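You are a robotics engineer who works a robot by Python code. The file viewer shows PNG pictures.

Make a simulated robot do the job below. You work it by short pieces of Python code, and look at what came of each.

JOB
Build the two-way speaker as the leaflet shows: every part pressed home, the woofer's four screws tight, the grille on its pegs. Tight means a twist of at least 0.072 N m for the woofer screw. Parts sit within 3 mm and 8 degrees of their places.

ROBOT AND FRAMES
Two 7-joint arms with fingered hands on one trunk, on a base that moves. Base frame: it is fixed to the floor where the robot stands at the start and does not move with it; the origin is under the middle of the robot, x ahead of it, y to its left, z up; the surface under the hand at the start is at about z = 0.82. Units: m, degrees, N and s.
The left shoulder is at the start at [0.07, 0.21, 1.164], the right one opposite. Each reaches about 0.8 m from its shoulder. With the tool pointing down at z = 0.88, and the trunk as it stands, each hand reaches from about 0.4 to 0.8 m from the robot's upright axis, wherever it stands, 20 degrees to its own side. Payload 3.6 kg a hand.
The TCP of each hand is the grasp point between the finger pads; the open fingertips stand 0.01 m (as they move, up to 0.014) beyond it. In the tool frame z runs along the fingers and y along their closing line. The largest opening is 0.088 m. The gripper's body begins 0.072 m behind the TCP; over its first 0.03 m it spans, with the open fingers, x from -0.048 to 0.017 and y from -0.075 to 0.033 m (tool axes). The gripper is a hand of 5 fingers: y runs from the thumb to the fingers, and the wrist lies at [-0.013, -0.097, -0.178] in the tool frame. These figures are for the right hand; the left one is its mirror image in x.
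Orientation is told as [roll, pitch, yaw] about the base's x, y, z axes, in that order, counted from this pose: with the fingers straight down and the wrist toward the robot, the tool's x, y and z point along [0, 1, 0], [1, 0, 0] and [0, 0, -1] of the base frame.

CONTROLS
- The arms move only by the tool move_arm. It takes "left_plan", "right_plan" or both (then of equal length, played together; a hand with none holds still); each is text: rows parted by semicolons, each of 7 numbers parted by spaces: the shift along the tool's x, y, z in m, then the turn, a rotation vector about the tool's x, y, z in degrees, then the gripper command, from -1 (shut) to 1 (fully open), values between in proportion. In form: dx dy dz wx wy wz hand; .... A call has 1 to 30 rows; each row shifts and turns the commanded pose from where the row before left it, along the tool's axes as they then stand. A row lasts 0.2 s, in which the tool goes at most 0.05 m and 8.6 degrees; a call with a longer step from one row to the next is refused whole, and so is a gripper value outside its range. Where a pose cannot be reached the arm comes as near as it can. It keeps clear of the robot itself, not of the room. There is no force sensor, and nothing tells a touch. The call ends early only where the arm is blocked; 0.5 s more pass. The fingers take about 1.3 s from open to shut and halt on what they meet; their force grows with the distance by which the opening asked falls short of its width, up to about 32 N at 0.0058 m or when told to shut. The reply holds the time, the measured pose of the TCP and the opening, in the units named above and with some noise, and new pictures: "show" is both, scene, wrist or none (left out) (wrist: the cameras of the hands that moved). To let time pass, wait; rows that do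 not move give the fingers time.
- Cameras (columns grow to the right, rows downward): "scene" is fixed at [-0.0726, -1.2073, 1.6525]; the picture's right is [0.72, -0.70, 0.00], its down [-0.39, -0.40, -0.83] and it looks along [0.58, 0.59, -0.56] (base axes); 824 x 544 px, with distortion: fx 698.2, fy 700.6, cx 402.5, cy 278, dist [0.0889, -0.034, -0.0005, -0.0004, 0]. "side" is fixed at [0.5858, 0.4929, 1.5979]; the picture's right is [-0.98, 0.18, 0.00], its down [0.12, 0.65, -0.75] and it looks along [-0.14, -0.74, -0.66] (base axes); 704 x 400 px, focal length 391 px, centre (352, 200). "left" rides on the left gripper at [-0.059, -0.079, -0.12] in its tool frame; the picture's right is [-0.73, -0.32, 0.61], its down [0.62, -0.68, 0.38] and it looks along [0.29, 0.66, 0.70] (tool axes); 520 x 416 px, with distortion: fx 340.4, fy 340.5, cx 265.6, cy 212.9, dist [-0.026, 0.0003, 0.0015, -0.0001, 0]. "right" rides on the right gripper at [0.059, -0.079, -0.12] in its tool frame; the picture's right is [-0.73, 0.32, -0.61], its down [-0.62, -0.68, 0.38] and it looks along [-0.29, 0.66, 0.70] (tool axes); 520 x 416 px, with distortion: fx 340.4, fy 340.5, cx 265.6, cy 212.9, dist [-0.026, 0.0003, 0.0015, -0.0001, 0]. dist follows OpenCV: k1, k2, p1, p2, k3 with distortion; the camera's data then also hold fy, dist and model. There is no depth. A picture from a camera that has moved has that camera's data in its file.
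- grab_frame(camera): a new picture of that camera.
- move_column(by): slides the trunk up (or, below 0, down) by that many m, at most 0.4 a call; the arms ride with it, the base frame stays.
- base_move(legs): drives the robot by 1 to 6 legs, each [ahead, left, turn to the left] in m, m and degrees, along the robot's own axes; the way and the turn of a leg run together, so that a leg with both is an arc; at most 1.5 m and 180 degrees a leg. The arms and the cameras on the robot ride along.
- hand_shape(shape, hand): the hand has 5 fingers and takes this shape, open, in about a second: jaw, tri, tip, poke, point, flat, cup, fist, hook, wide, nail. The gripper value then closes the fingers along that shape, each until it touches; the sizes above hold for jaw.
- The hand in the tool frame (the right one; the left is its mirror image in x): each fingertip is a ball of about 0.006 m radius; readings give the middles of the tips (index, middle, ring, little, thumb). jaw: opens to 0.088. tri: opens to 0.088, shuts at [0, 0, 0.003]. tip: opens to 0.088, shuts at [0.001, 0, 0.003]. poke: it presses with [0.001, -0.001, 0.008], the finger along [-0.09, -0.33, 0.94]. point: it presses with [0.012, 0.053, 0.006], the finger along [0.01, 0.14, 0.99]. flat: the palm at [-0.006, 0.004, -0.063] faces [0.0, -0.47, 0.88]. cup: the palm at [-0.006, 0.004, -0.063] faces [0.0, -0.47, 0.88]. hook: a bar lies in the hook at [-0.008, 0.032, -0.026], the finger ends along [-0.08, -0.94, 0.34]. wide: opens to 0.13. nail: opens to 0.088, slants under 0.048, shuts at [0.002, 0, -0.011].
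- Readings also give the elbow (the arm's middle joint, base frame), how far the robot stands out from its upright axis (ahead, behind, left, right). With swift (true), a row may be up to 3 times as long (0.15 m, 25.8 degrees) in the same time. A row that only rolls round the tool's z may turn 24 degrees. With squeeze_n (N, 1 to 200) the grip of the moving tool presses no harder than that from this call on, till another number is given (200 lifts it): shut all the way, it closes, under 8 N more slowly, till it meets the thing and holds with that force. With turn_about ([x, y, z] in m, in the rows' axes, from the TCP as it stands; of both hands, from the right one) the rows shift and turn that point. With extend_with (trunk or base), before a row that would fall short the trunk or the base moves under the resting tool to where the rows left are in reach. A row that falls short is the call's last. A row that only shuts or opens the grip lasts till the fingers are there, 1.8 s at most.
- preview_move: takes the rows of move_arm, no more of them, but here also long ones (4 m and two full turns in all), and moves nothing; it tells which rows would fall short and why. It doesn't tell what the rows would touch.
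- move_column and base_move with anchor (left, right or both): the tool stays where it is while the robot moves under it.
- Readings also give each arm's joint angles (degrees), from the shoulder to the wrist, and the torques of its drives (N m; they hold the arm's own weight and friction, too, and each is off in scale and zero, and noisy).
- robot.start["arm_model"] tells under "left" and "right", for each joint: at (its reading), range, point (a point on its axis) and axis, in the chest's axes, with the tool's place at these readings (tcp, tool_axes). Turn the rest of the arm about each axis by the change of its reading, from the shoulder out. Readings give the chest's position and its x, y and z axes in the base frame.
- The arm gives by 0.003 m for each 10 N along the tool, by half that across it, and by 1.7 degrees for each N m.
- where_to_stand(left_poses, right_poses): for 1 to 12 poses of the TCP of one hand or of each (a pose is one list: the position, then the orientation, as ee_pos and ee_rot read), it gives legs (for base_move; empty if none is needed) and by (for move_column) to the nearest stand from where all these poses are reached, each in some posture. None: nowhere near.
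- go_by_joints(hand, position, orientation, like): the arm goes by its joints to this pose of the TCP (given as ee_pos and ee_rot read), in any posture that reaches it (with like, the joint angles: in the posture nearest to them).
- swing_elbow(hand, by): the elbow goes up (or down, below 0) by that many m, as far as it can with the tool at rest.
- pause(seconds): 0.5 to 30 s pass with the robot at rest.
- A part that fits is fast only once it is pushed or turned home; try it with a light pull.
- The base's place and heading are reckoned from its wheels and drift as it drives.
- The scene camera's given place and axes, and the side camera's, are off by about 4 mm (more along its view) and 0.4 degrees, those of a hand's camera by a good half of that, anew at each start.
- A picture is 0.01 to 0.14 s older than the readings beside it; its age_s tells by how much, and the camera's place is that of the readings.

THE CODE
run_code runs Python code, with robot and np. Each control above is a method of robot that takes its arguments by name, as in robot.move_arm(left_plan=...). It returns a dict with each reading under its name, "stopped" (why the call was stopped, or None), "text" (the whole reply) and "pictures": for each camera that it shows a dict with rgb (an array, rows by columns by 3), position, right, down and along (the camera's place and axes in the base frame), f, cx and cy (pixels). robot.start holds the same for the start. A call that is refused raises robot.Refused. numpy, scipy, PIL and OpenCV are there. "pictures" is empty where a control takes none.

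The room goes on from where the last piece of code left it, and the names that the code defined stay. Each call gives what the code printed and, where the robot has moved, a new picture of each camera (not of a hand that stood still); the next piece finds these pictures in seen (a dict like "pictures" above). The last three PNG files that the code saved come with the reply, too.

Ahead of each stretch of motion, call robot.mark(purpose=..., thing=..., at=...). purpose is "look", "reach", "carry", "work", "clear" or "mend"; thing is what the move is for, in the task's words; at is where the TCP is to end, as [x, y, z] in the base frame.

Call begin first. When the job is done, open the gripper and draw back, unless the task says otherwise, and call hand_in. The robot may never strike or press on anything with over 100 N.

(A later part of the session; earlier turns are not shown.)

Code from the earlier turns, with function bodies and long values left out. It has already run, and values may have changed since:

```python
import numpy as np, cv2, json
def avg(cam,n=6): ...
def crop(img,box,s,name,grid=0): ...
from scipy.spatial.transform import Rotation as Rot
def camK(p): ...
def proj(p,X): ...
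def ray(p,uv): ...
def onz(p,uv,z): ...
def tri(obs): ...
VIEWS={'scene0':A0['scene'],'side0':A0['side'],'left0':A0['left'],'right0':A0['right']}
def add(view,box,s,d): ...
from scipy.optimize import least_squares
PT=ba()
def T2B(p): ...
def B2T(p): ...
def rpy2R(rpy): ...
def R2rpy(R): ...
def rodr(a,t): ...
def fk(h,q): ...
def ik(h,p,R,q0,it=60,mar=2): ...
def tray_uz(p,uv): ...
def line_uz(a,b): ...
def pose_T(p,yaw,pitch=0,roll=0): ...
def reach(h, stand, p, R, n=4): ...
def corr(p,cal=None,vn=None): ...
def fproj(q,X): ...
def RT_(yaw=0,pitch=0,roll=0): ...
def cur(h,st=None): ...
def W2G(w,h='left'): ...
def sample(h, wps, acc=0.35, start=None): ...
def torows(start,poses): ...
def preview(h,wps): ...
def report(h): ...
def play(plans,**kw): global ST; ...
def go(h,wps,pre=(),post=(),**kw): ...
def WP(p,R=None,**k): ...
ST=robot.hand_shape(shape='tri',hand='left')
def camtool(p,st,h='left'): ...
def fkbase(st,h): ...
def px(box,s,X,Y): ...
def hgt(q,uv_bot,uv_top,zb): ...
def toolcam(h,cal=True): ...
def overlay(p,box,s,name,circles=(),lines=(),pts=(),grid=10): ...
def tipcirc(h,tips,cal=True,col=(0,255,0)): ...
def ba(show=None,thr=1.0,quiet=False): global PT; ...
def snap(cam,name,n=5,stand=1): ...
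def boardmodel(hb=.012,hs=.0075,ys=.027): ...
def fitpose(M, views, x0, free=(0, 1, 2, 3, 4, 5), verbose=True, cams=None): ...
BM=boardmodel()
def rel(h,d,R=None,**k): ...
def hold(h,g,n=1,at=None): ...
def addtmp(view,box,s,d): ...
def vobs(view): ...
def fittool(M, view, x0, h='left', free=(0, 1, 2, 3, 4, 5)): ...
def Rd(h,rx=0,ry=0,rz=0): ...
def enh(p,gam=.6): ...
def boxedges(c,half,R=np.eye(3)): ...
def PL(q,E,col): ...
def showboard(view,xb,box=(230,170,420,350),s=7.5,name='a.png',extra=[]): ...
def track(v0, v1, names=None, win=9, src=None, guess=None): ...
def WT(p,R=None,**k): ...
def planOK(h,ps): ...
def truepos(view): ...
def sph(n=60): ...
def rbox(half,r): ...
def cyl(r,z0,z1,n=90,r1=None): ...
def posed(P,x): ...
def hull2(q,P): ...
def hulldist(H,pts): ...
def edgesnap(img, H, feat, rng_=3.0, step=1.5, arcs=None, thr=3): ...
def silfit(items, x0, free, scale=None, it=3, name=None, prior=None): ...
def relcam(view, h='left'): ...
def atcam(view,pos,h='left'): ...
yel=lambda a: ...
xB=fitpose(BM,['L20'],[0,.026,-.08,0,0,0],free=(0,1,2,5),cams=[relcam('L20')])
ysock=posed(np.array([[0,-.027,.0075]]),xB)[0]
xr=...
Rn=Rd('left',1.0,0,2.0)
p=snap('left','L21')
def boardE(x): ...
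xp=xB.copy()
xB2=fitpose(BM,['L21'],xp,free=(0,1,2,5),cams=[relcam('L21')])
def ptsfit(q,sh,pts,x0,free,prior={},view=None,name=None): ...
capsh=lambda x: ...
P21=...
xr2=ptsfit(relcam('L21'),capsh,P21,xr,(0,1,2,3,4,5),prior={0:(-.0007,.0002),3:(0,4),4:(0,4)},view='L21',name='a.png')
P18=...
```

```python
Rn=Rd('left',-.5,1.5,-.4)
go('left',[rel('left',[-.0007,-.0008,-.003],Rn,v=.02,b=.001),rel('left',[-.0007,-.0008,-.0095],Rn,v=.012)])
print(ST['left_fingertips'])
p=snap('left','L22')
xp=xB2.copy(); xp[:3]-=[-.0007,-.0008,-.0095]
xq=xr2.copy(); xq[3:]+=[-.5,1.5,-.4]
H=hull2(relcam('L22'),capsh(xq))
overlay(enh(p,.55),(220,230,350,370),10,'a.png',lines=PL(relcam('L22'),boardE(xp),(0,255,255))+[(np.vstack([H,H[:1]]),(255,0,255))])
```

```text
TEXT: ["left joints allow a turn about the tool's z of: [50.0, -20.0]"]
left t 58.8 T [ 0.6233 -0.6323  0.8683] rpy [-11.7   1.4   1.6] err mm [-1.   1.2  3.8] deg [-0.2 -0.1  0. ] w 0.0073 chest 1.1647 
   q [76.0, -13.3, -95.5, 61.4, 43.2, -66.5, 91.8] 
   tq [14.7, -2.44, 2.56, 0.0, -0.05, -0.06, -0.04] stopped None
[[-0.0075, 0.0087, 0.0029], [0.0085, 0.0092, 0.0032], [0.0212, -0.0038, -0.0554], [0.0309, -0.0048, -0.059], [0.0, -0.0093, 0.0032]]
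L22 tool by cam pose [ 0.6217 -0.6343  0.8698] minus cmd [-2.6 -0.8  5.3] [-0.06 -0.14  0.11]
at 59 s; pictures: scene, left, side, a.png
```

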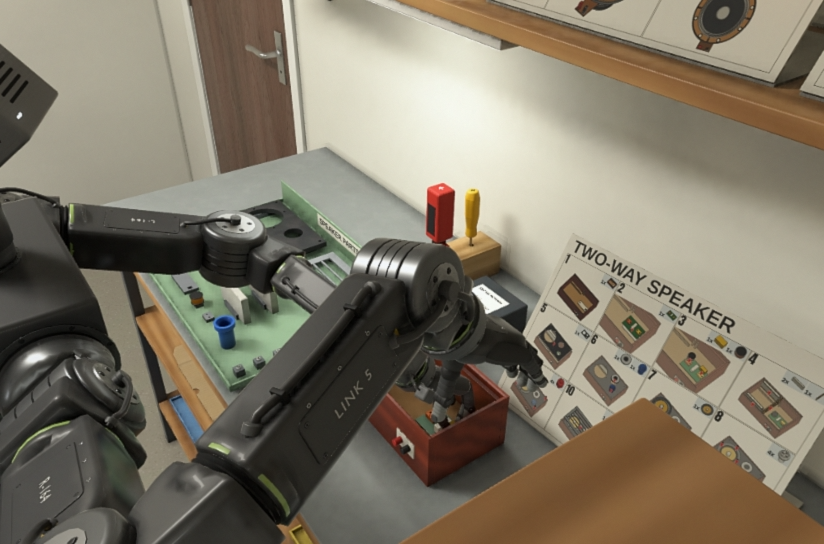

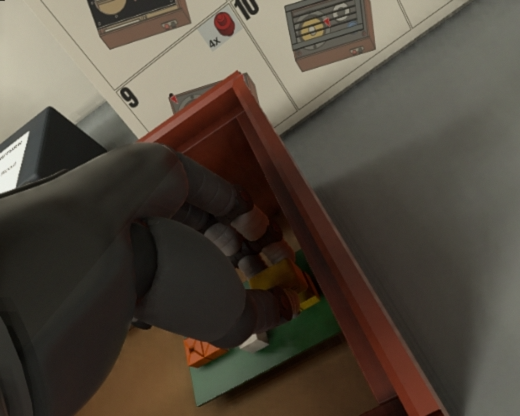

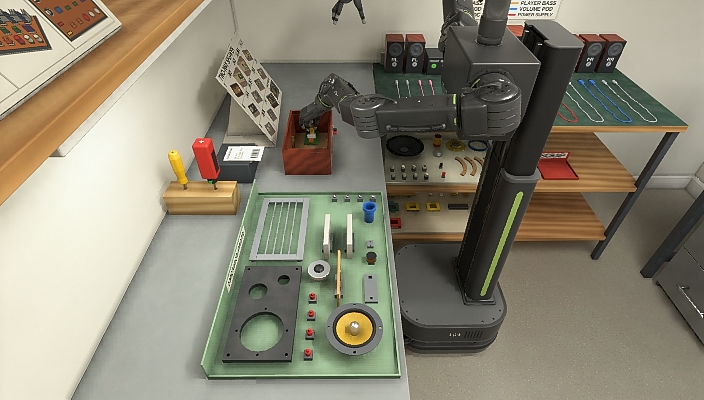

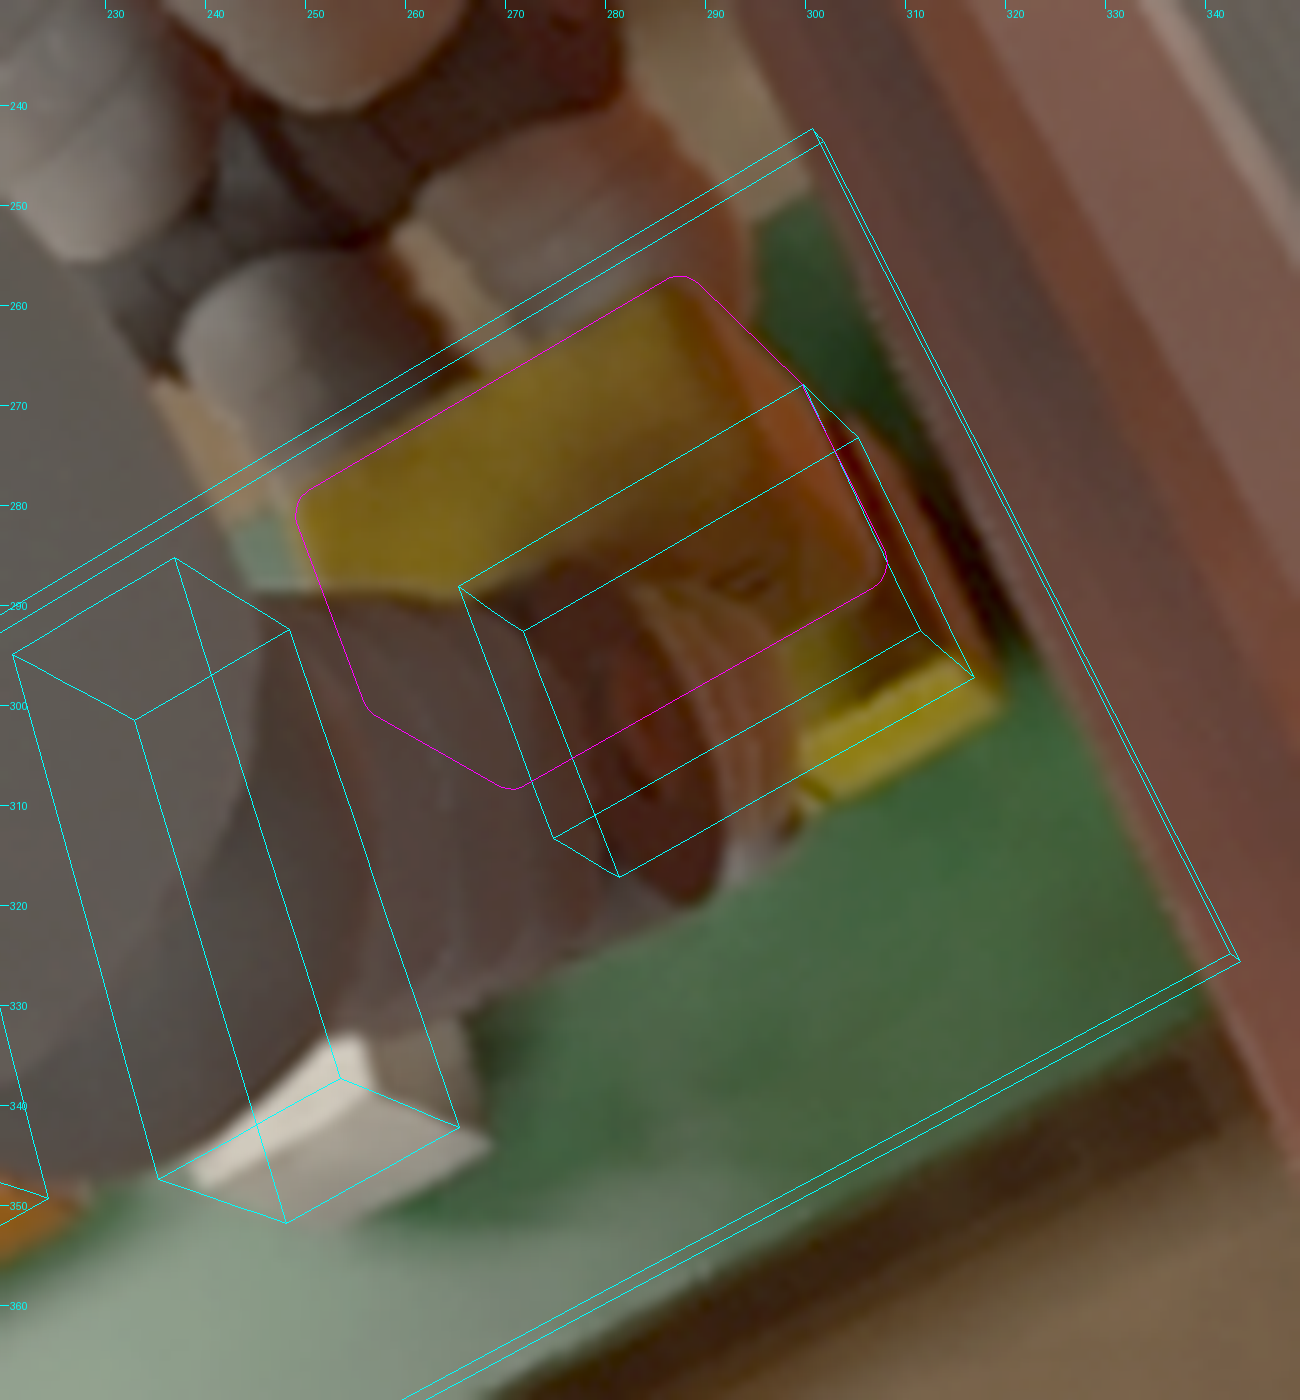

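```python
crop(enh(p,.5),(180,260,340,410),9,'a.png',10)
crop(enh(snap('left','L22',12),.45),(260,245,330,320),18,'b.png',10)
```

```text
L22 tool by cam pose [ 0.6217 -0.6343  0.8698] minus cmd [-2.6 -0.8  5.3] [-0.06 -0.14  0.11]
at 59 s; pictures: a.png, b.png
```

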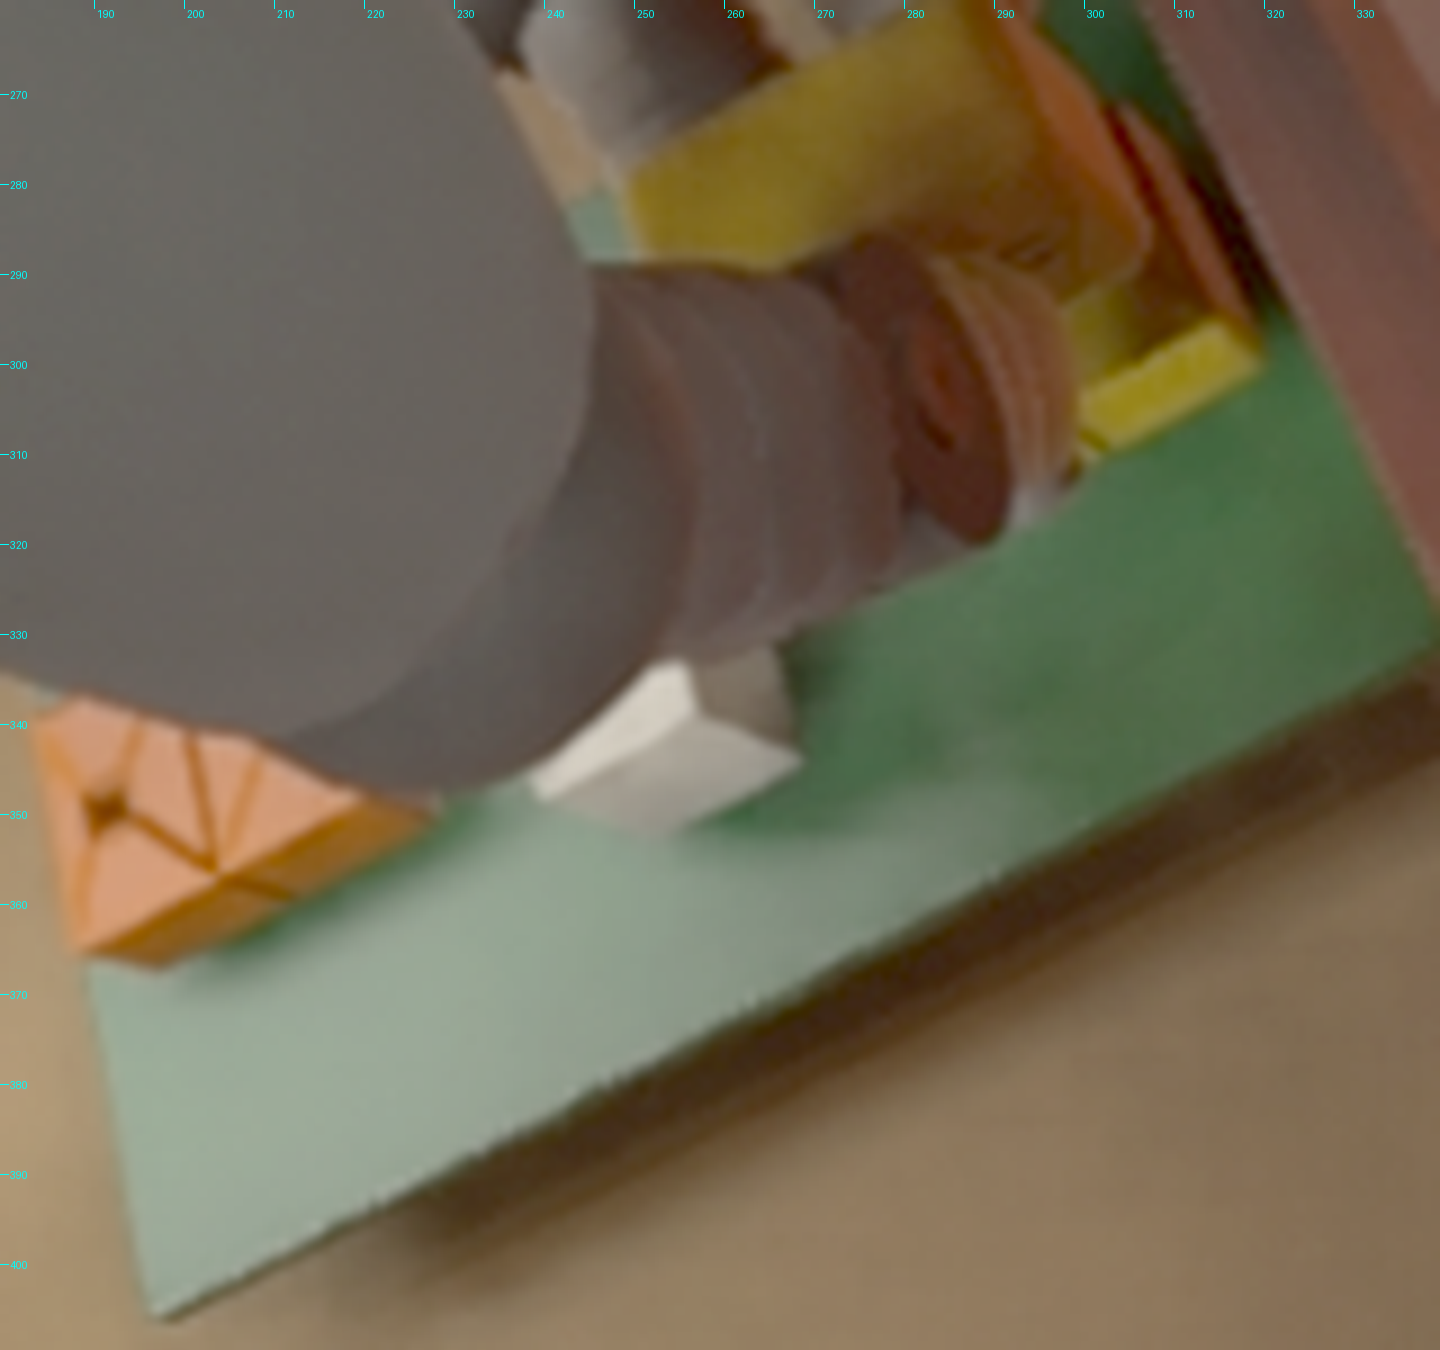

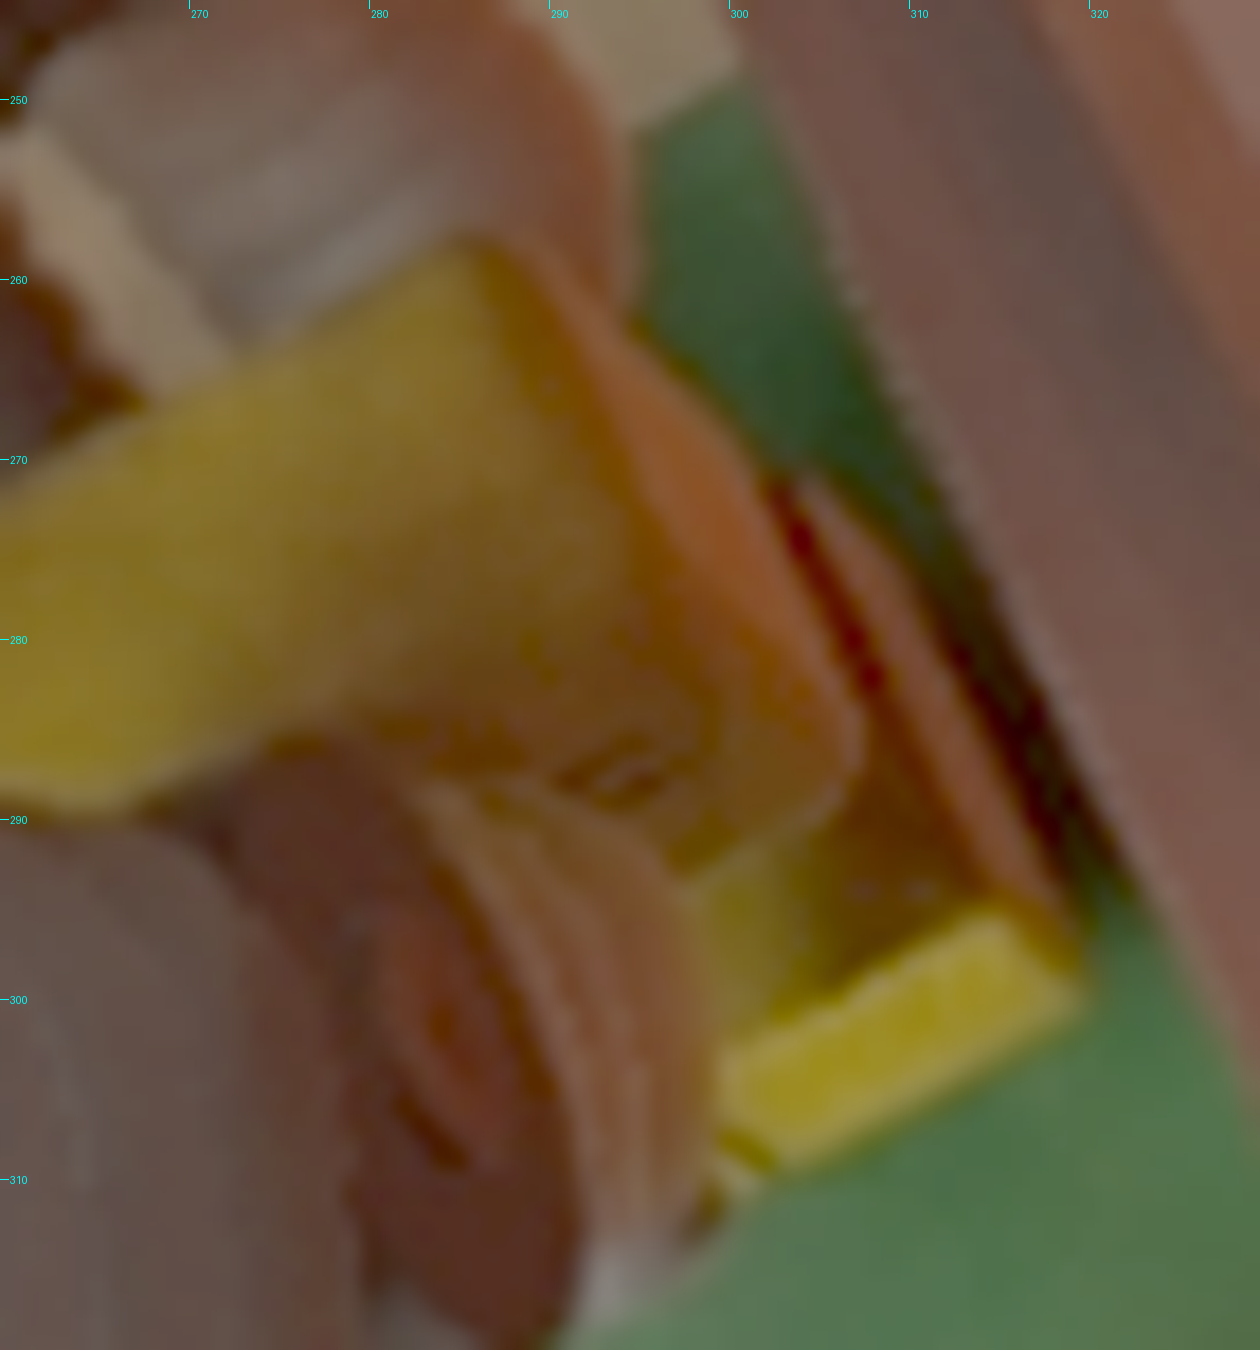

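```python
addtmp('L22',(180,260),9,dict(xo_mp=(152,1322),oh_p=(103,808),os_mp=(80,952),osb_mp=(158,972),osb_mm=(442,820),wb_mp=(538,803),wb_mm=(700,716),wbb_mm=(805,762),ys_mm=(1213,316),ysb_mm=(1265,366)))
addtmp('L22',(260,245),18,dict(ys_pm=(788,462)))
xB3=fitpose(BM,['L22'],xp,free=(0,1,2,5),cams=[relcam('L22')])
print('socket rel',posed(np.array([[0,-.027,.0075]]),xB3)[0])
P22=[px((260,245),18,*a) for a in[(20,485),(200,375),(400,255),(470,230),(640,335),(720,400),(770,480),(820,610),(865,740),(835,805),(720,870)]]+[px((180,260),9,*a) for a in[(622,195),(632,240)]]
capsh=lambda x:posed(rbox([.0057,.0107,.0079],.0013),x)
xr3=ptsfit(relcam('L22'),capsh,P22,xr,(0,1,2,3,4,5),prior={0:(-.0003,.0002),3:(0,4),4:(0,4)},view='L22',name='a.png')
print('bottom',posed(np.array([[0,0,-.0079],[0,0,-.0079-.007]]),xr3))
```

```text
['L22'] pose [-0.0011  0.0274 -0.0261] [0.   0.   0.49] rms 0.4 sd [0.17 0.19 0.41 0.15] []
socket rel [-0.0009  0.0004 -0.0186]
fit [-0.3  0.8 -4.8] [-4.5  1.1 -3.2] [] res [-0.3  0.   0.3 -0.1  0.4  0.2 -0.  -0.  -0.3  0.1  0.3  0.   0.2] sd [0.2  0.19 0.47 2.35 1.78 1.58]
bottom [[-0.0005  0.0002 -0.0127]
 [-0.0007 -0.0003 -0.0197]]
at 59 s; pictures: a.png
```

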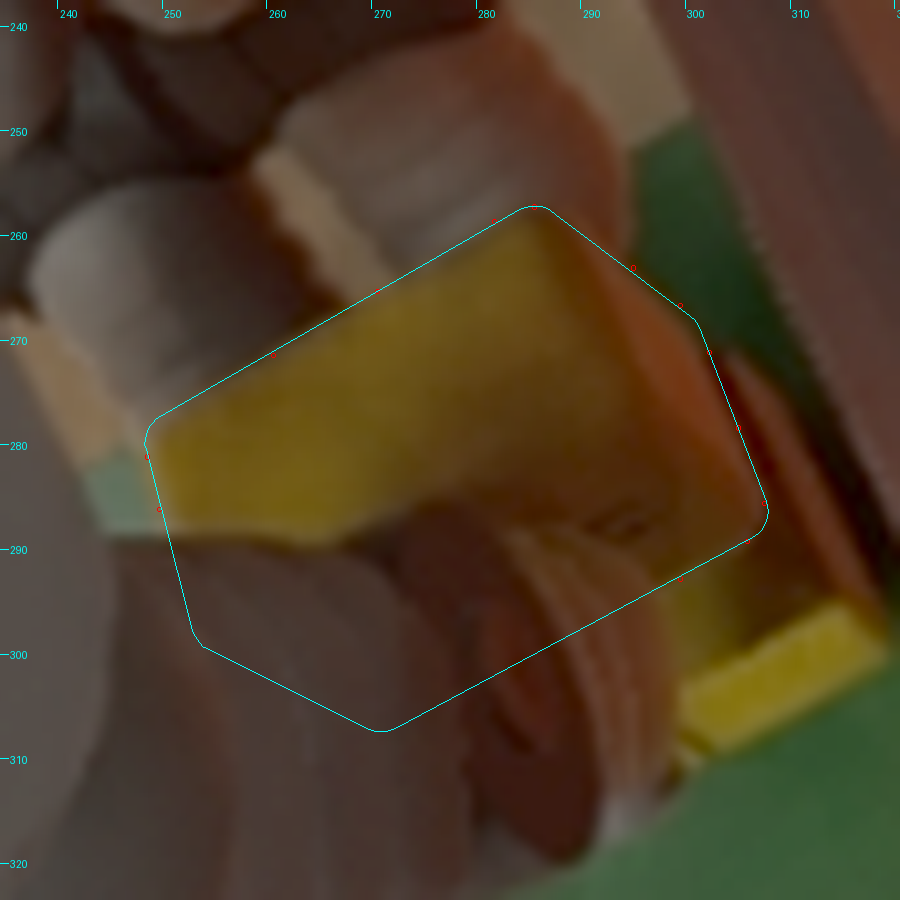

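```python
robot.mark(purpose='work',thing='capacitor (press it home)',at=T2B([.622,-.633,.863]).round(3).tolist())
go('left',[rel('left',[-.0002,0,-.008],v=.012)],squeeze_n=16)
print(ST['left_fingertips'])
p=snap('left','L23',10)
crop(enh(p,.5),(170,240,340,410),8,'a.png',10)
```

```text
TEXT: ["left joints allow a turn about the tool's z of: [50.0, -20.0]"]
left t 59.9 T [ 0.6227 -0.6336  0.8612] rpy [-11.8   1.1   1.5] err mm [-1.4 -0.1  4.7] deg [-0.3 -0.4 -0.1] w 0.009 chest 1.1653 
   q [73.0, -13.3, -92.9, 60.8, 39.6, -67.0, 90.2] 
   tq [11.19, -0.51, 0.74, 0.2, 0.52, -1.12, -0.1] stopped None
[[-0.0059, 0.0084, 0.0037], [0.0094, 0.0091, 0.0018], [0.0212, -0.0038, -0.0554], [0.0309, -0.0048, -0.059], [0.0009, -0.0106, 0.001]]
L23 tool by cam pose [ 0.6221 -0.6341  0.8617] minus cmd [-2.  -0.6  5.2] [-0.25 -0.29 -0.11]
at 60 s; pictures: scene, left, side, a.png
```

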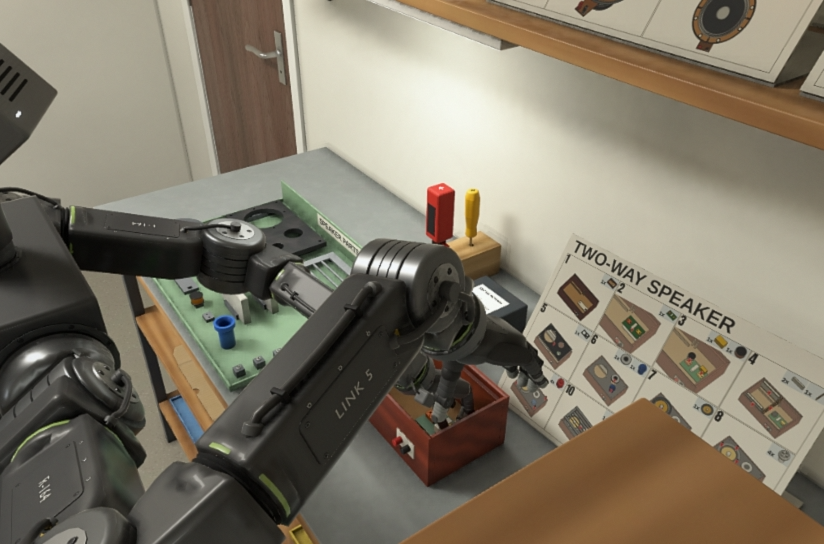

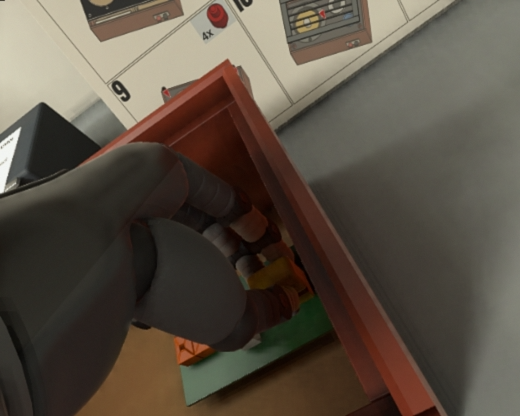

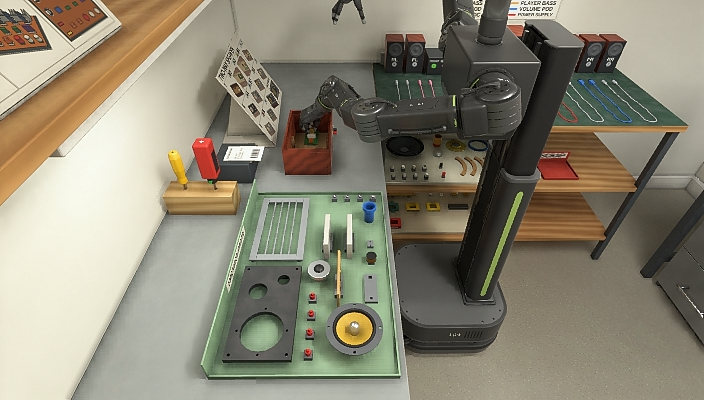

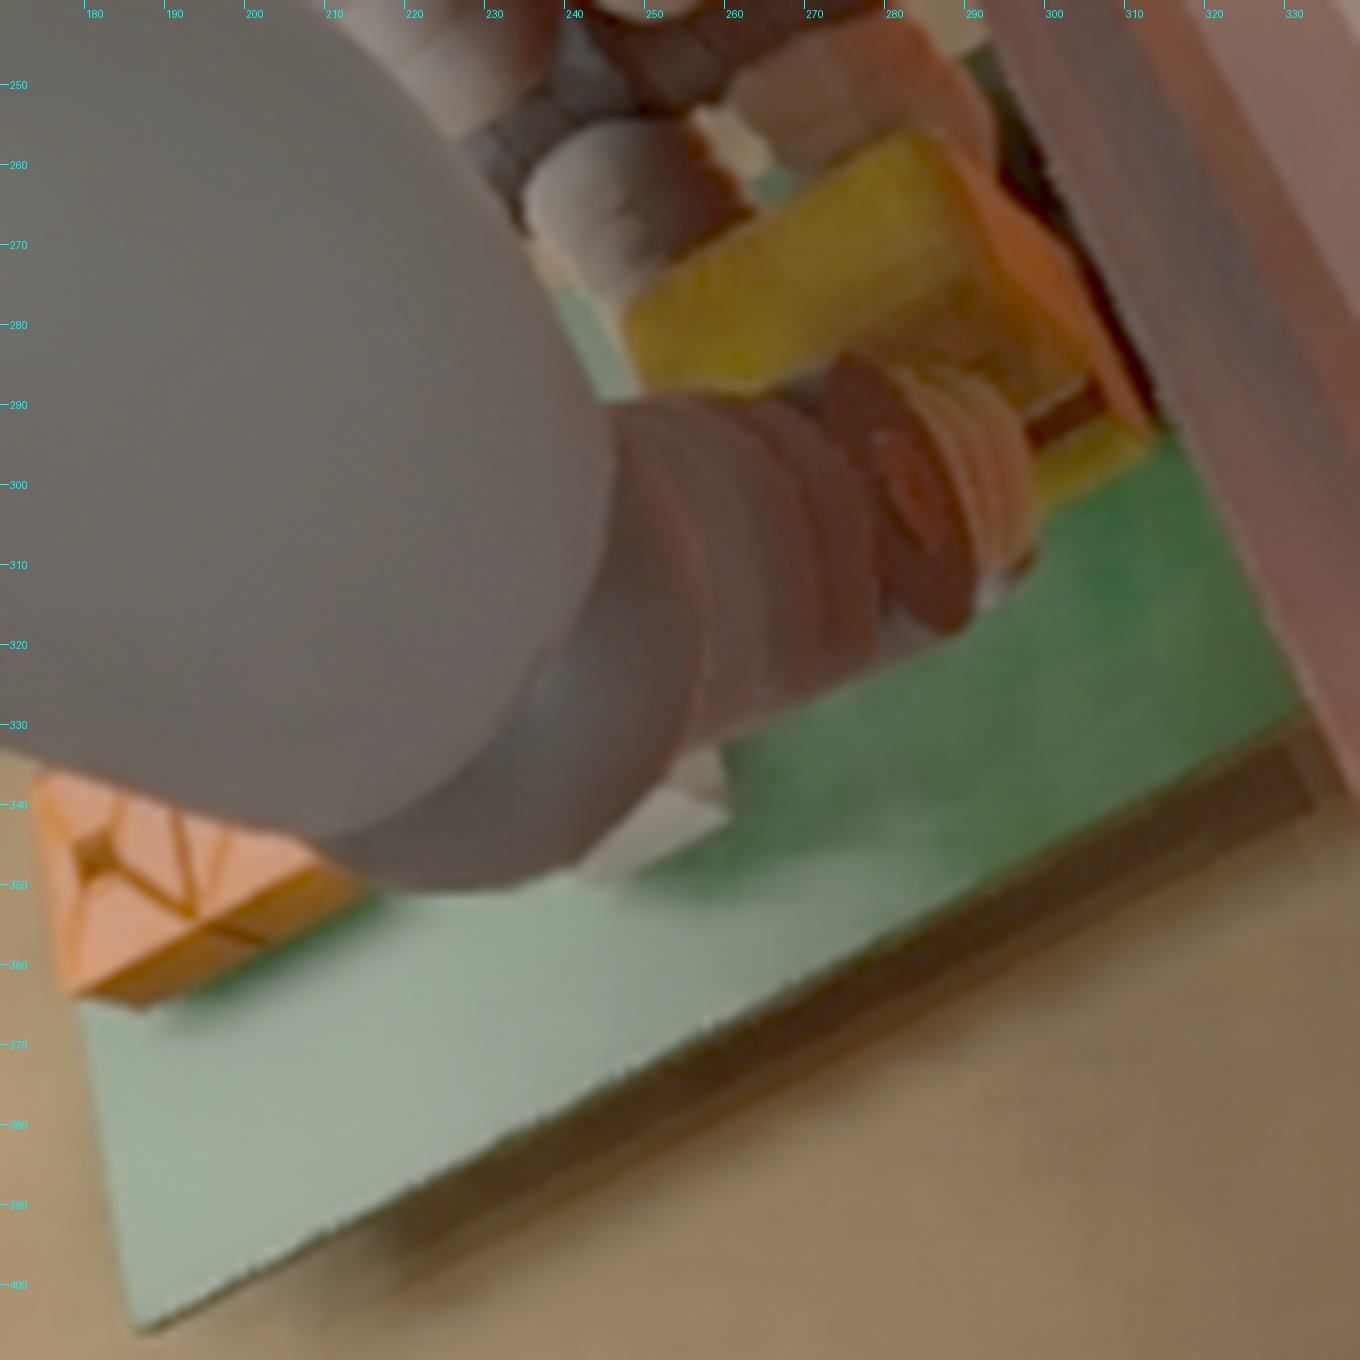

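```python
addtmp('L23',(170,240),8,dict(xo_mp=(138,1333),oh_p=(97,856),os_mp=(72,997),osb_mp=(143,1014),wbb_mm=(733,816),ys_mm=(1112,406),ysb_mm=(1157,452)))
xB4=fitpose(BM,['L23'],xp,free=(0,1,2,5),cams=[relcam('L23')])
print('socket rel',posed(np.array([[0,-.027,.0075]]),xB4)[0])
P23=[px((170,240),8,*a) for a in[(660,277),(760,212),(870,148),(915,124),(1000,185),(1040,228),(1092,365),(1060,398),(1032,415),(619,325),(633,370)]]
xr4=ptsfit(relcam('L23'),capsh,P23,xr,(0,1,2,3,4,5),prior={0:(-.0006,.0003),3:(0,2),4:(0,2),5:(.5,2)},view='L23',name='a.png')
print('bottom',posed(np.array([[0,0,-.0079]]),xr4))
```

```text
['L23'] pose [-0.0011  0.0278 -0.0188] [0.   0.   0.51] rms 0.42 sd [0.18 0.21 0.44 0.17] [('xo_mp', [-1.1, -0.1])]
socket rel [-0.0009  0.0008 -0.0113]
fit [-0.6  0.6 -2.6] [-0.3  1.4  0.1] [] res [-0.3  0.3  0.2 -0.   0.2  0.1 -0.6  0.2  0.4 -0.1  0. ] sd [0.28 0.2  0.54 1.42 1.63 1.15]
bottom [[-0.0008  0.0005 -0.0105]]
at 60 s; pictures: a.png
```

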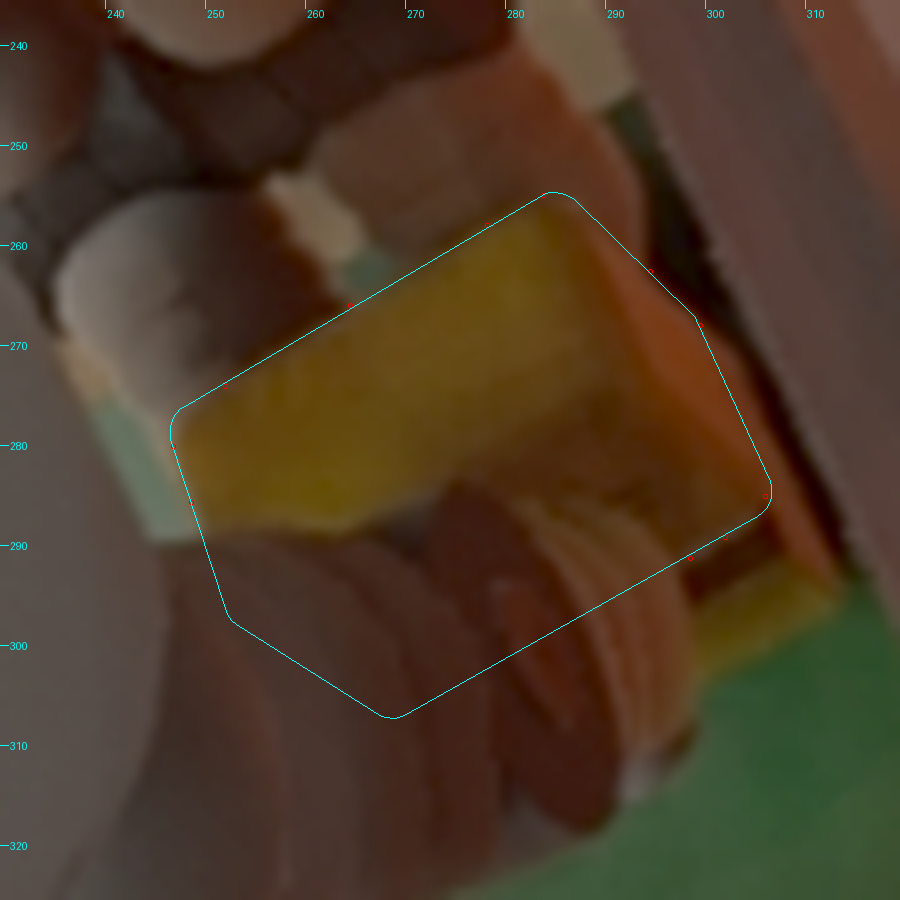

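```python
ps=sample('left',[rel('left',[0,0,-.002],v=.012)]); ps+=[ps[-1]]
ps+=sample('left',[rel('left',[0,0,.0065],v=.02)],start=list(ps[-1]))
play({'left':ps})
print(ST['left_fingertips'])
p=snap('left','L24',10)
crop(enh(p,.5),(170,240,340,410),8,'a.png',10)
```

```text
TEXT: ["left joints allow a turn about the tool's z of: [60.0, -20.0]"]
left t 61.4 T [ 0.6214 -0.6326  0.8645] rpy [-11.7   1.3   1.6] err mm [-2.7  0.9  1.5] deg [-0.2 -0.2  0. ] w 0.0085 chest 1.1655 
   q [73.0, -13.3, -92.6, 61.1, 39.7, -67.5, 90.2] 
   tq [19.03, -1.36, 3.67, 0.6, -0.59, -0.51, 0.07] stopped None
[[-0.0059, 0.0084, 0.0037], [0.0088, 0.0088, 0.0031], [0.0212, -0.0038, -0.0554], [0.0309, -0.0048, -0.059], [0.0009, -0.0106, 0.001]]
L24 tool by cam pose [ 0.6213 -0.6337  0.8624] minus cmd [-2.8 -0.2 -0.6] [-0.04 -0.04  0.08]
at 61 s; pictures: scene, side, a.png
```

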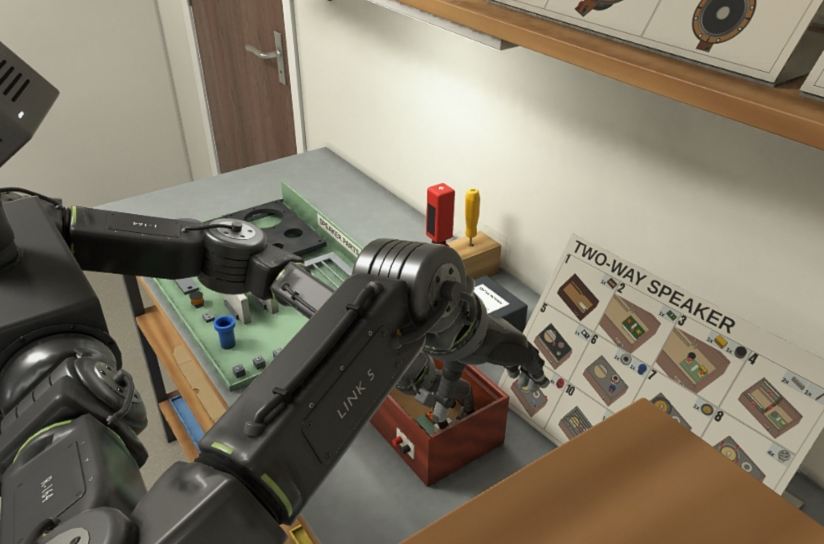

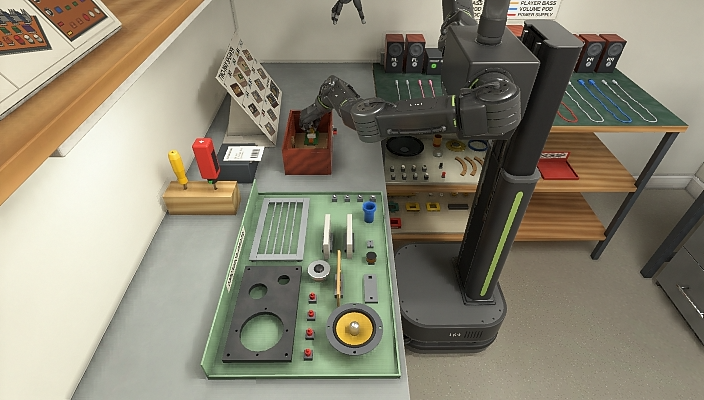

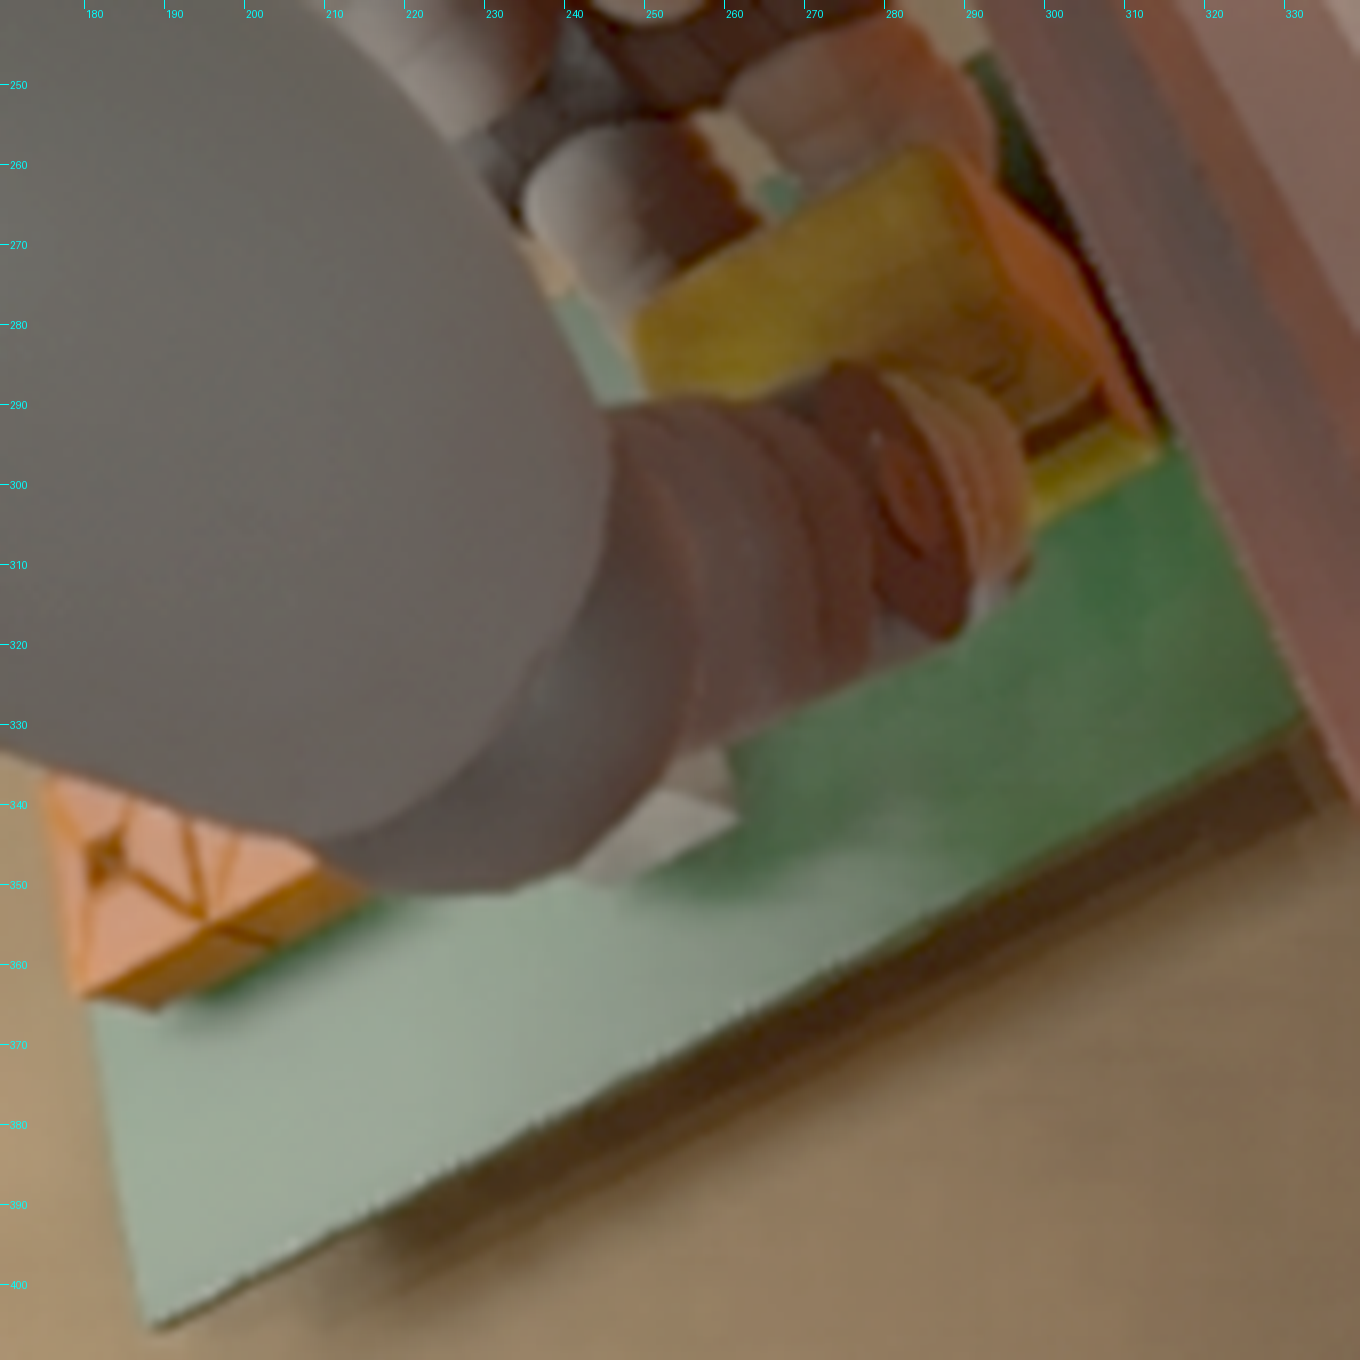

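```python
q=toolcam('left')
def onx(uv,xx):
    c,v=ray(q,uv); t=(xx-c[0])/v[0,0]; return c+v[0]*t
for w,pip,dip,th in((.0446,(231.5,176),(260,201),(299.5,342)),(.0255,(237,185),(266.5,213),(292,323)),(.0085,(244,196),(274,228),(283,304))):
    print(w,'PIP',onx(pip,-.0145),'DIP',onx(dip,-.013),'thumb IP',onx(th,-.0075))
print(B2T(PT['padB_p']),B2T(PT['padA_p']))
dark=lambda a:-(a[...,1]*1.0)
coilsh=lambda x:posed(cyl(x[6],-x[7],0),x)
its=[(v,corr(VIEWS[v]),coilsh,dark,[(120,330)]) for v in('L2','L3','L5','L6')]
xco=silfit(its,[.431,-.0537,.8478,0,0,0,.0135,.014],free=(0,1,2,6),name='a.png')
```

```text
0.0446 PIP [-0.0145  0.0363 -0.0296] DIP [-0.013   0.0338 -0.0088] thumb IP [-0.0075 -0.0367 -0.0166]
0.0255 PIP [-0.0145  0.0311 -0.028 ] DIP [-0.013   0.0259 -0.0079] thumb IP [-0.0075 -0.0296 -0.0163]
0.0085 PIP [-0.0145  0.0251 -0.026 ] DIP [-0.013   0.0163 -0.0074] thumb IP [-0.0075 -0.0221 -0.0171]
[ 0.4862 -0.0607  0.8827] [ 0.5439 -0.0601  0.8826]
fit [ 0.432  -0.0536  0.8463] [0. 0. 0.] [0.013 0.014] n 335 med 0.28 sd [0.12 0.05 0.2  0.04]
at 61 s; pictures: a.png
```

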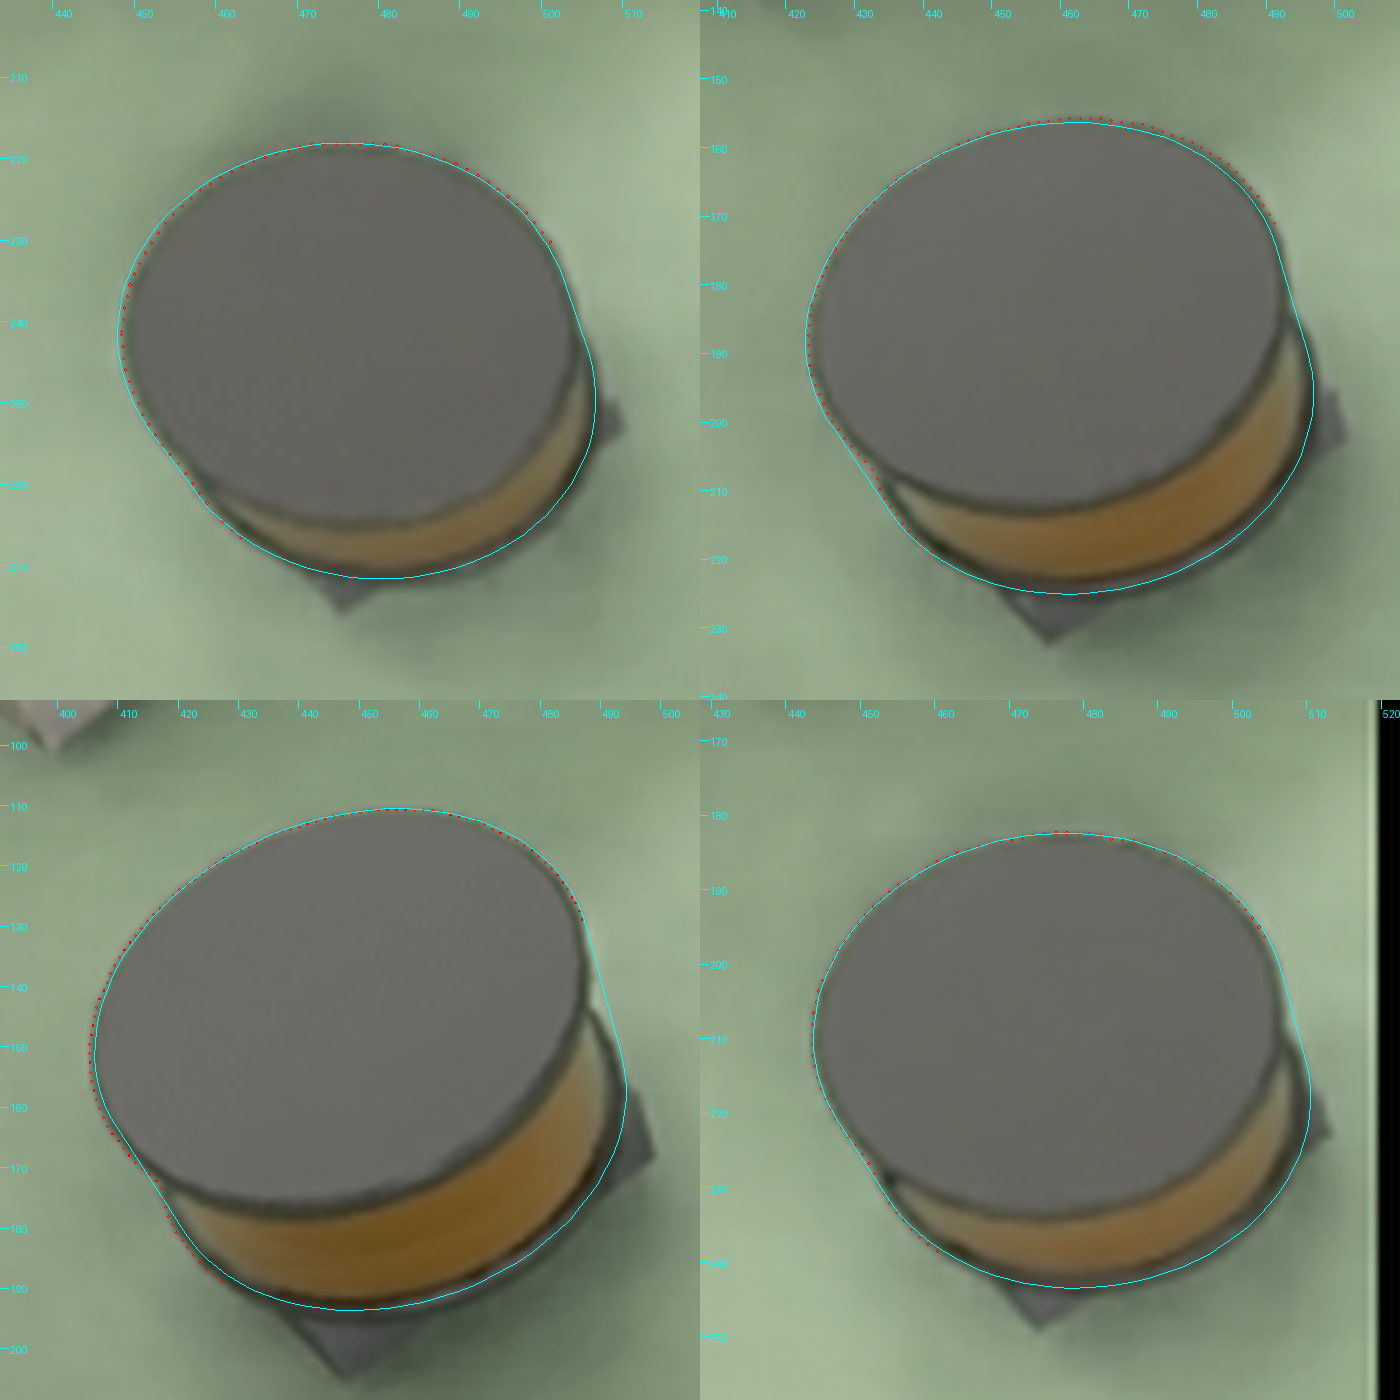

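```python
robot.mark(purpose='reach',thing='coil',at=T2B([.4317,-.0536,.8435]).round(3).tolist())
g1=W2G(.028)
ps=hold('left',g1,1)
wps=[rel('left',[0,.001,.03],v=.1,b=.005),WT([.615,-.605,.96],RT_(0,0,-8),b=.04),WT([.545,-.24,.95],RT_(0),b=.1,g=W2G(.037)),WT([.45,-.05,.92],RT_(0),b=.02),WT([.4317,-.0536,.895],RT_(0),b=.01),WT([.4317,-.0536,.865],RT_(0),v=.1)]
ps+=sample('left',wps,start=list(ps[-1]))
if planOK('left',ps):
    play({'left':ps},squeeze_n=10)
    print(ST['left_fingertips'])
    p=snap('left','L25'); s=snap('side','D25',8)
    t25=truepos('L25'); print(t25)
    H=hull2(atcam('L25',t25),coilsh(xco))
    overlay(p,(220,200,380,360),8,'a.png',lines=[(np.vstack([H,H[:1]]),(255,0,255))])
    crop(s,(285,105,340,160),16,'b.png',10)
```

```text
TEXT: ["left joints allow a turn about the tool's z of: [150.0, -40.0]"]
left t 68.1 T [ 0.432  -0.0532  0.8636] rpy [-0.1  0.1  0.2] err mm [-1.5  0.8 -0.4] deg [-0.1  0.1  0.2] w 0.036 chest 1.1607 
   q [98.5, 105.7, -125.0, 134.8, 40.9, -44.1, 48.2] 
   tq [4.5, -2.22, 3.58, 0.92, -0.32, 0.48, 0.13] stopped None
[[-0.0066, 0.0239, 0.003], [0.0071, 0.0238, 0.0026], [0.0211, -0.006, -0.0466], [0.0302, -0.0071, -0.0524], [0.0003, -0.025, 0.0021]]
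L25 tool by cam pose [ 0.4314 -0.0536  0.8645] minus cmd [-2.1  0.4  0.5] [ 0.08 -0.08  0.23]
[ 0.4316 -0.0542  0.8642]
at 68 s; pictures: scene, left, side, a.png, b.png
```

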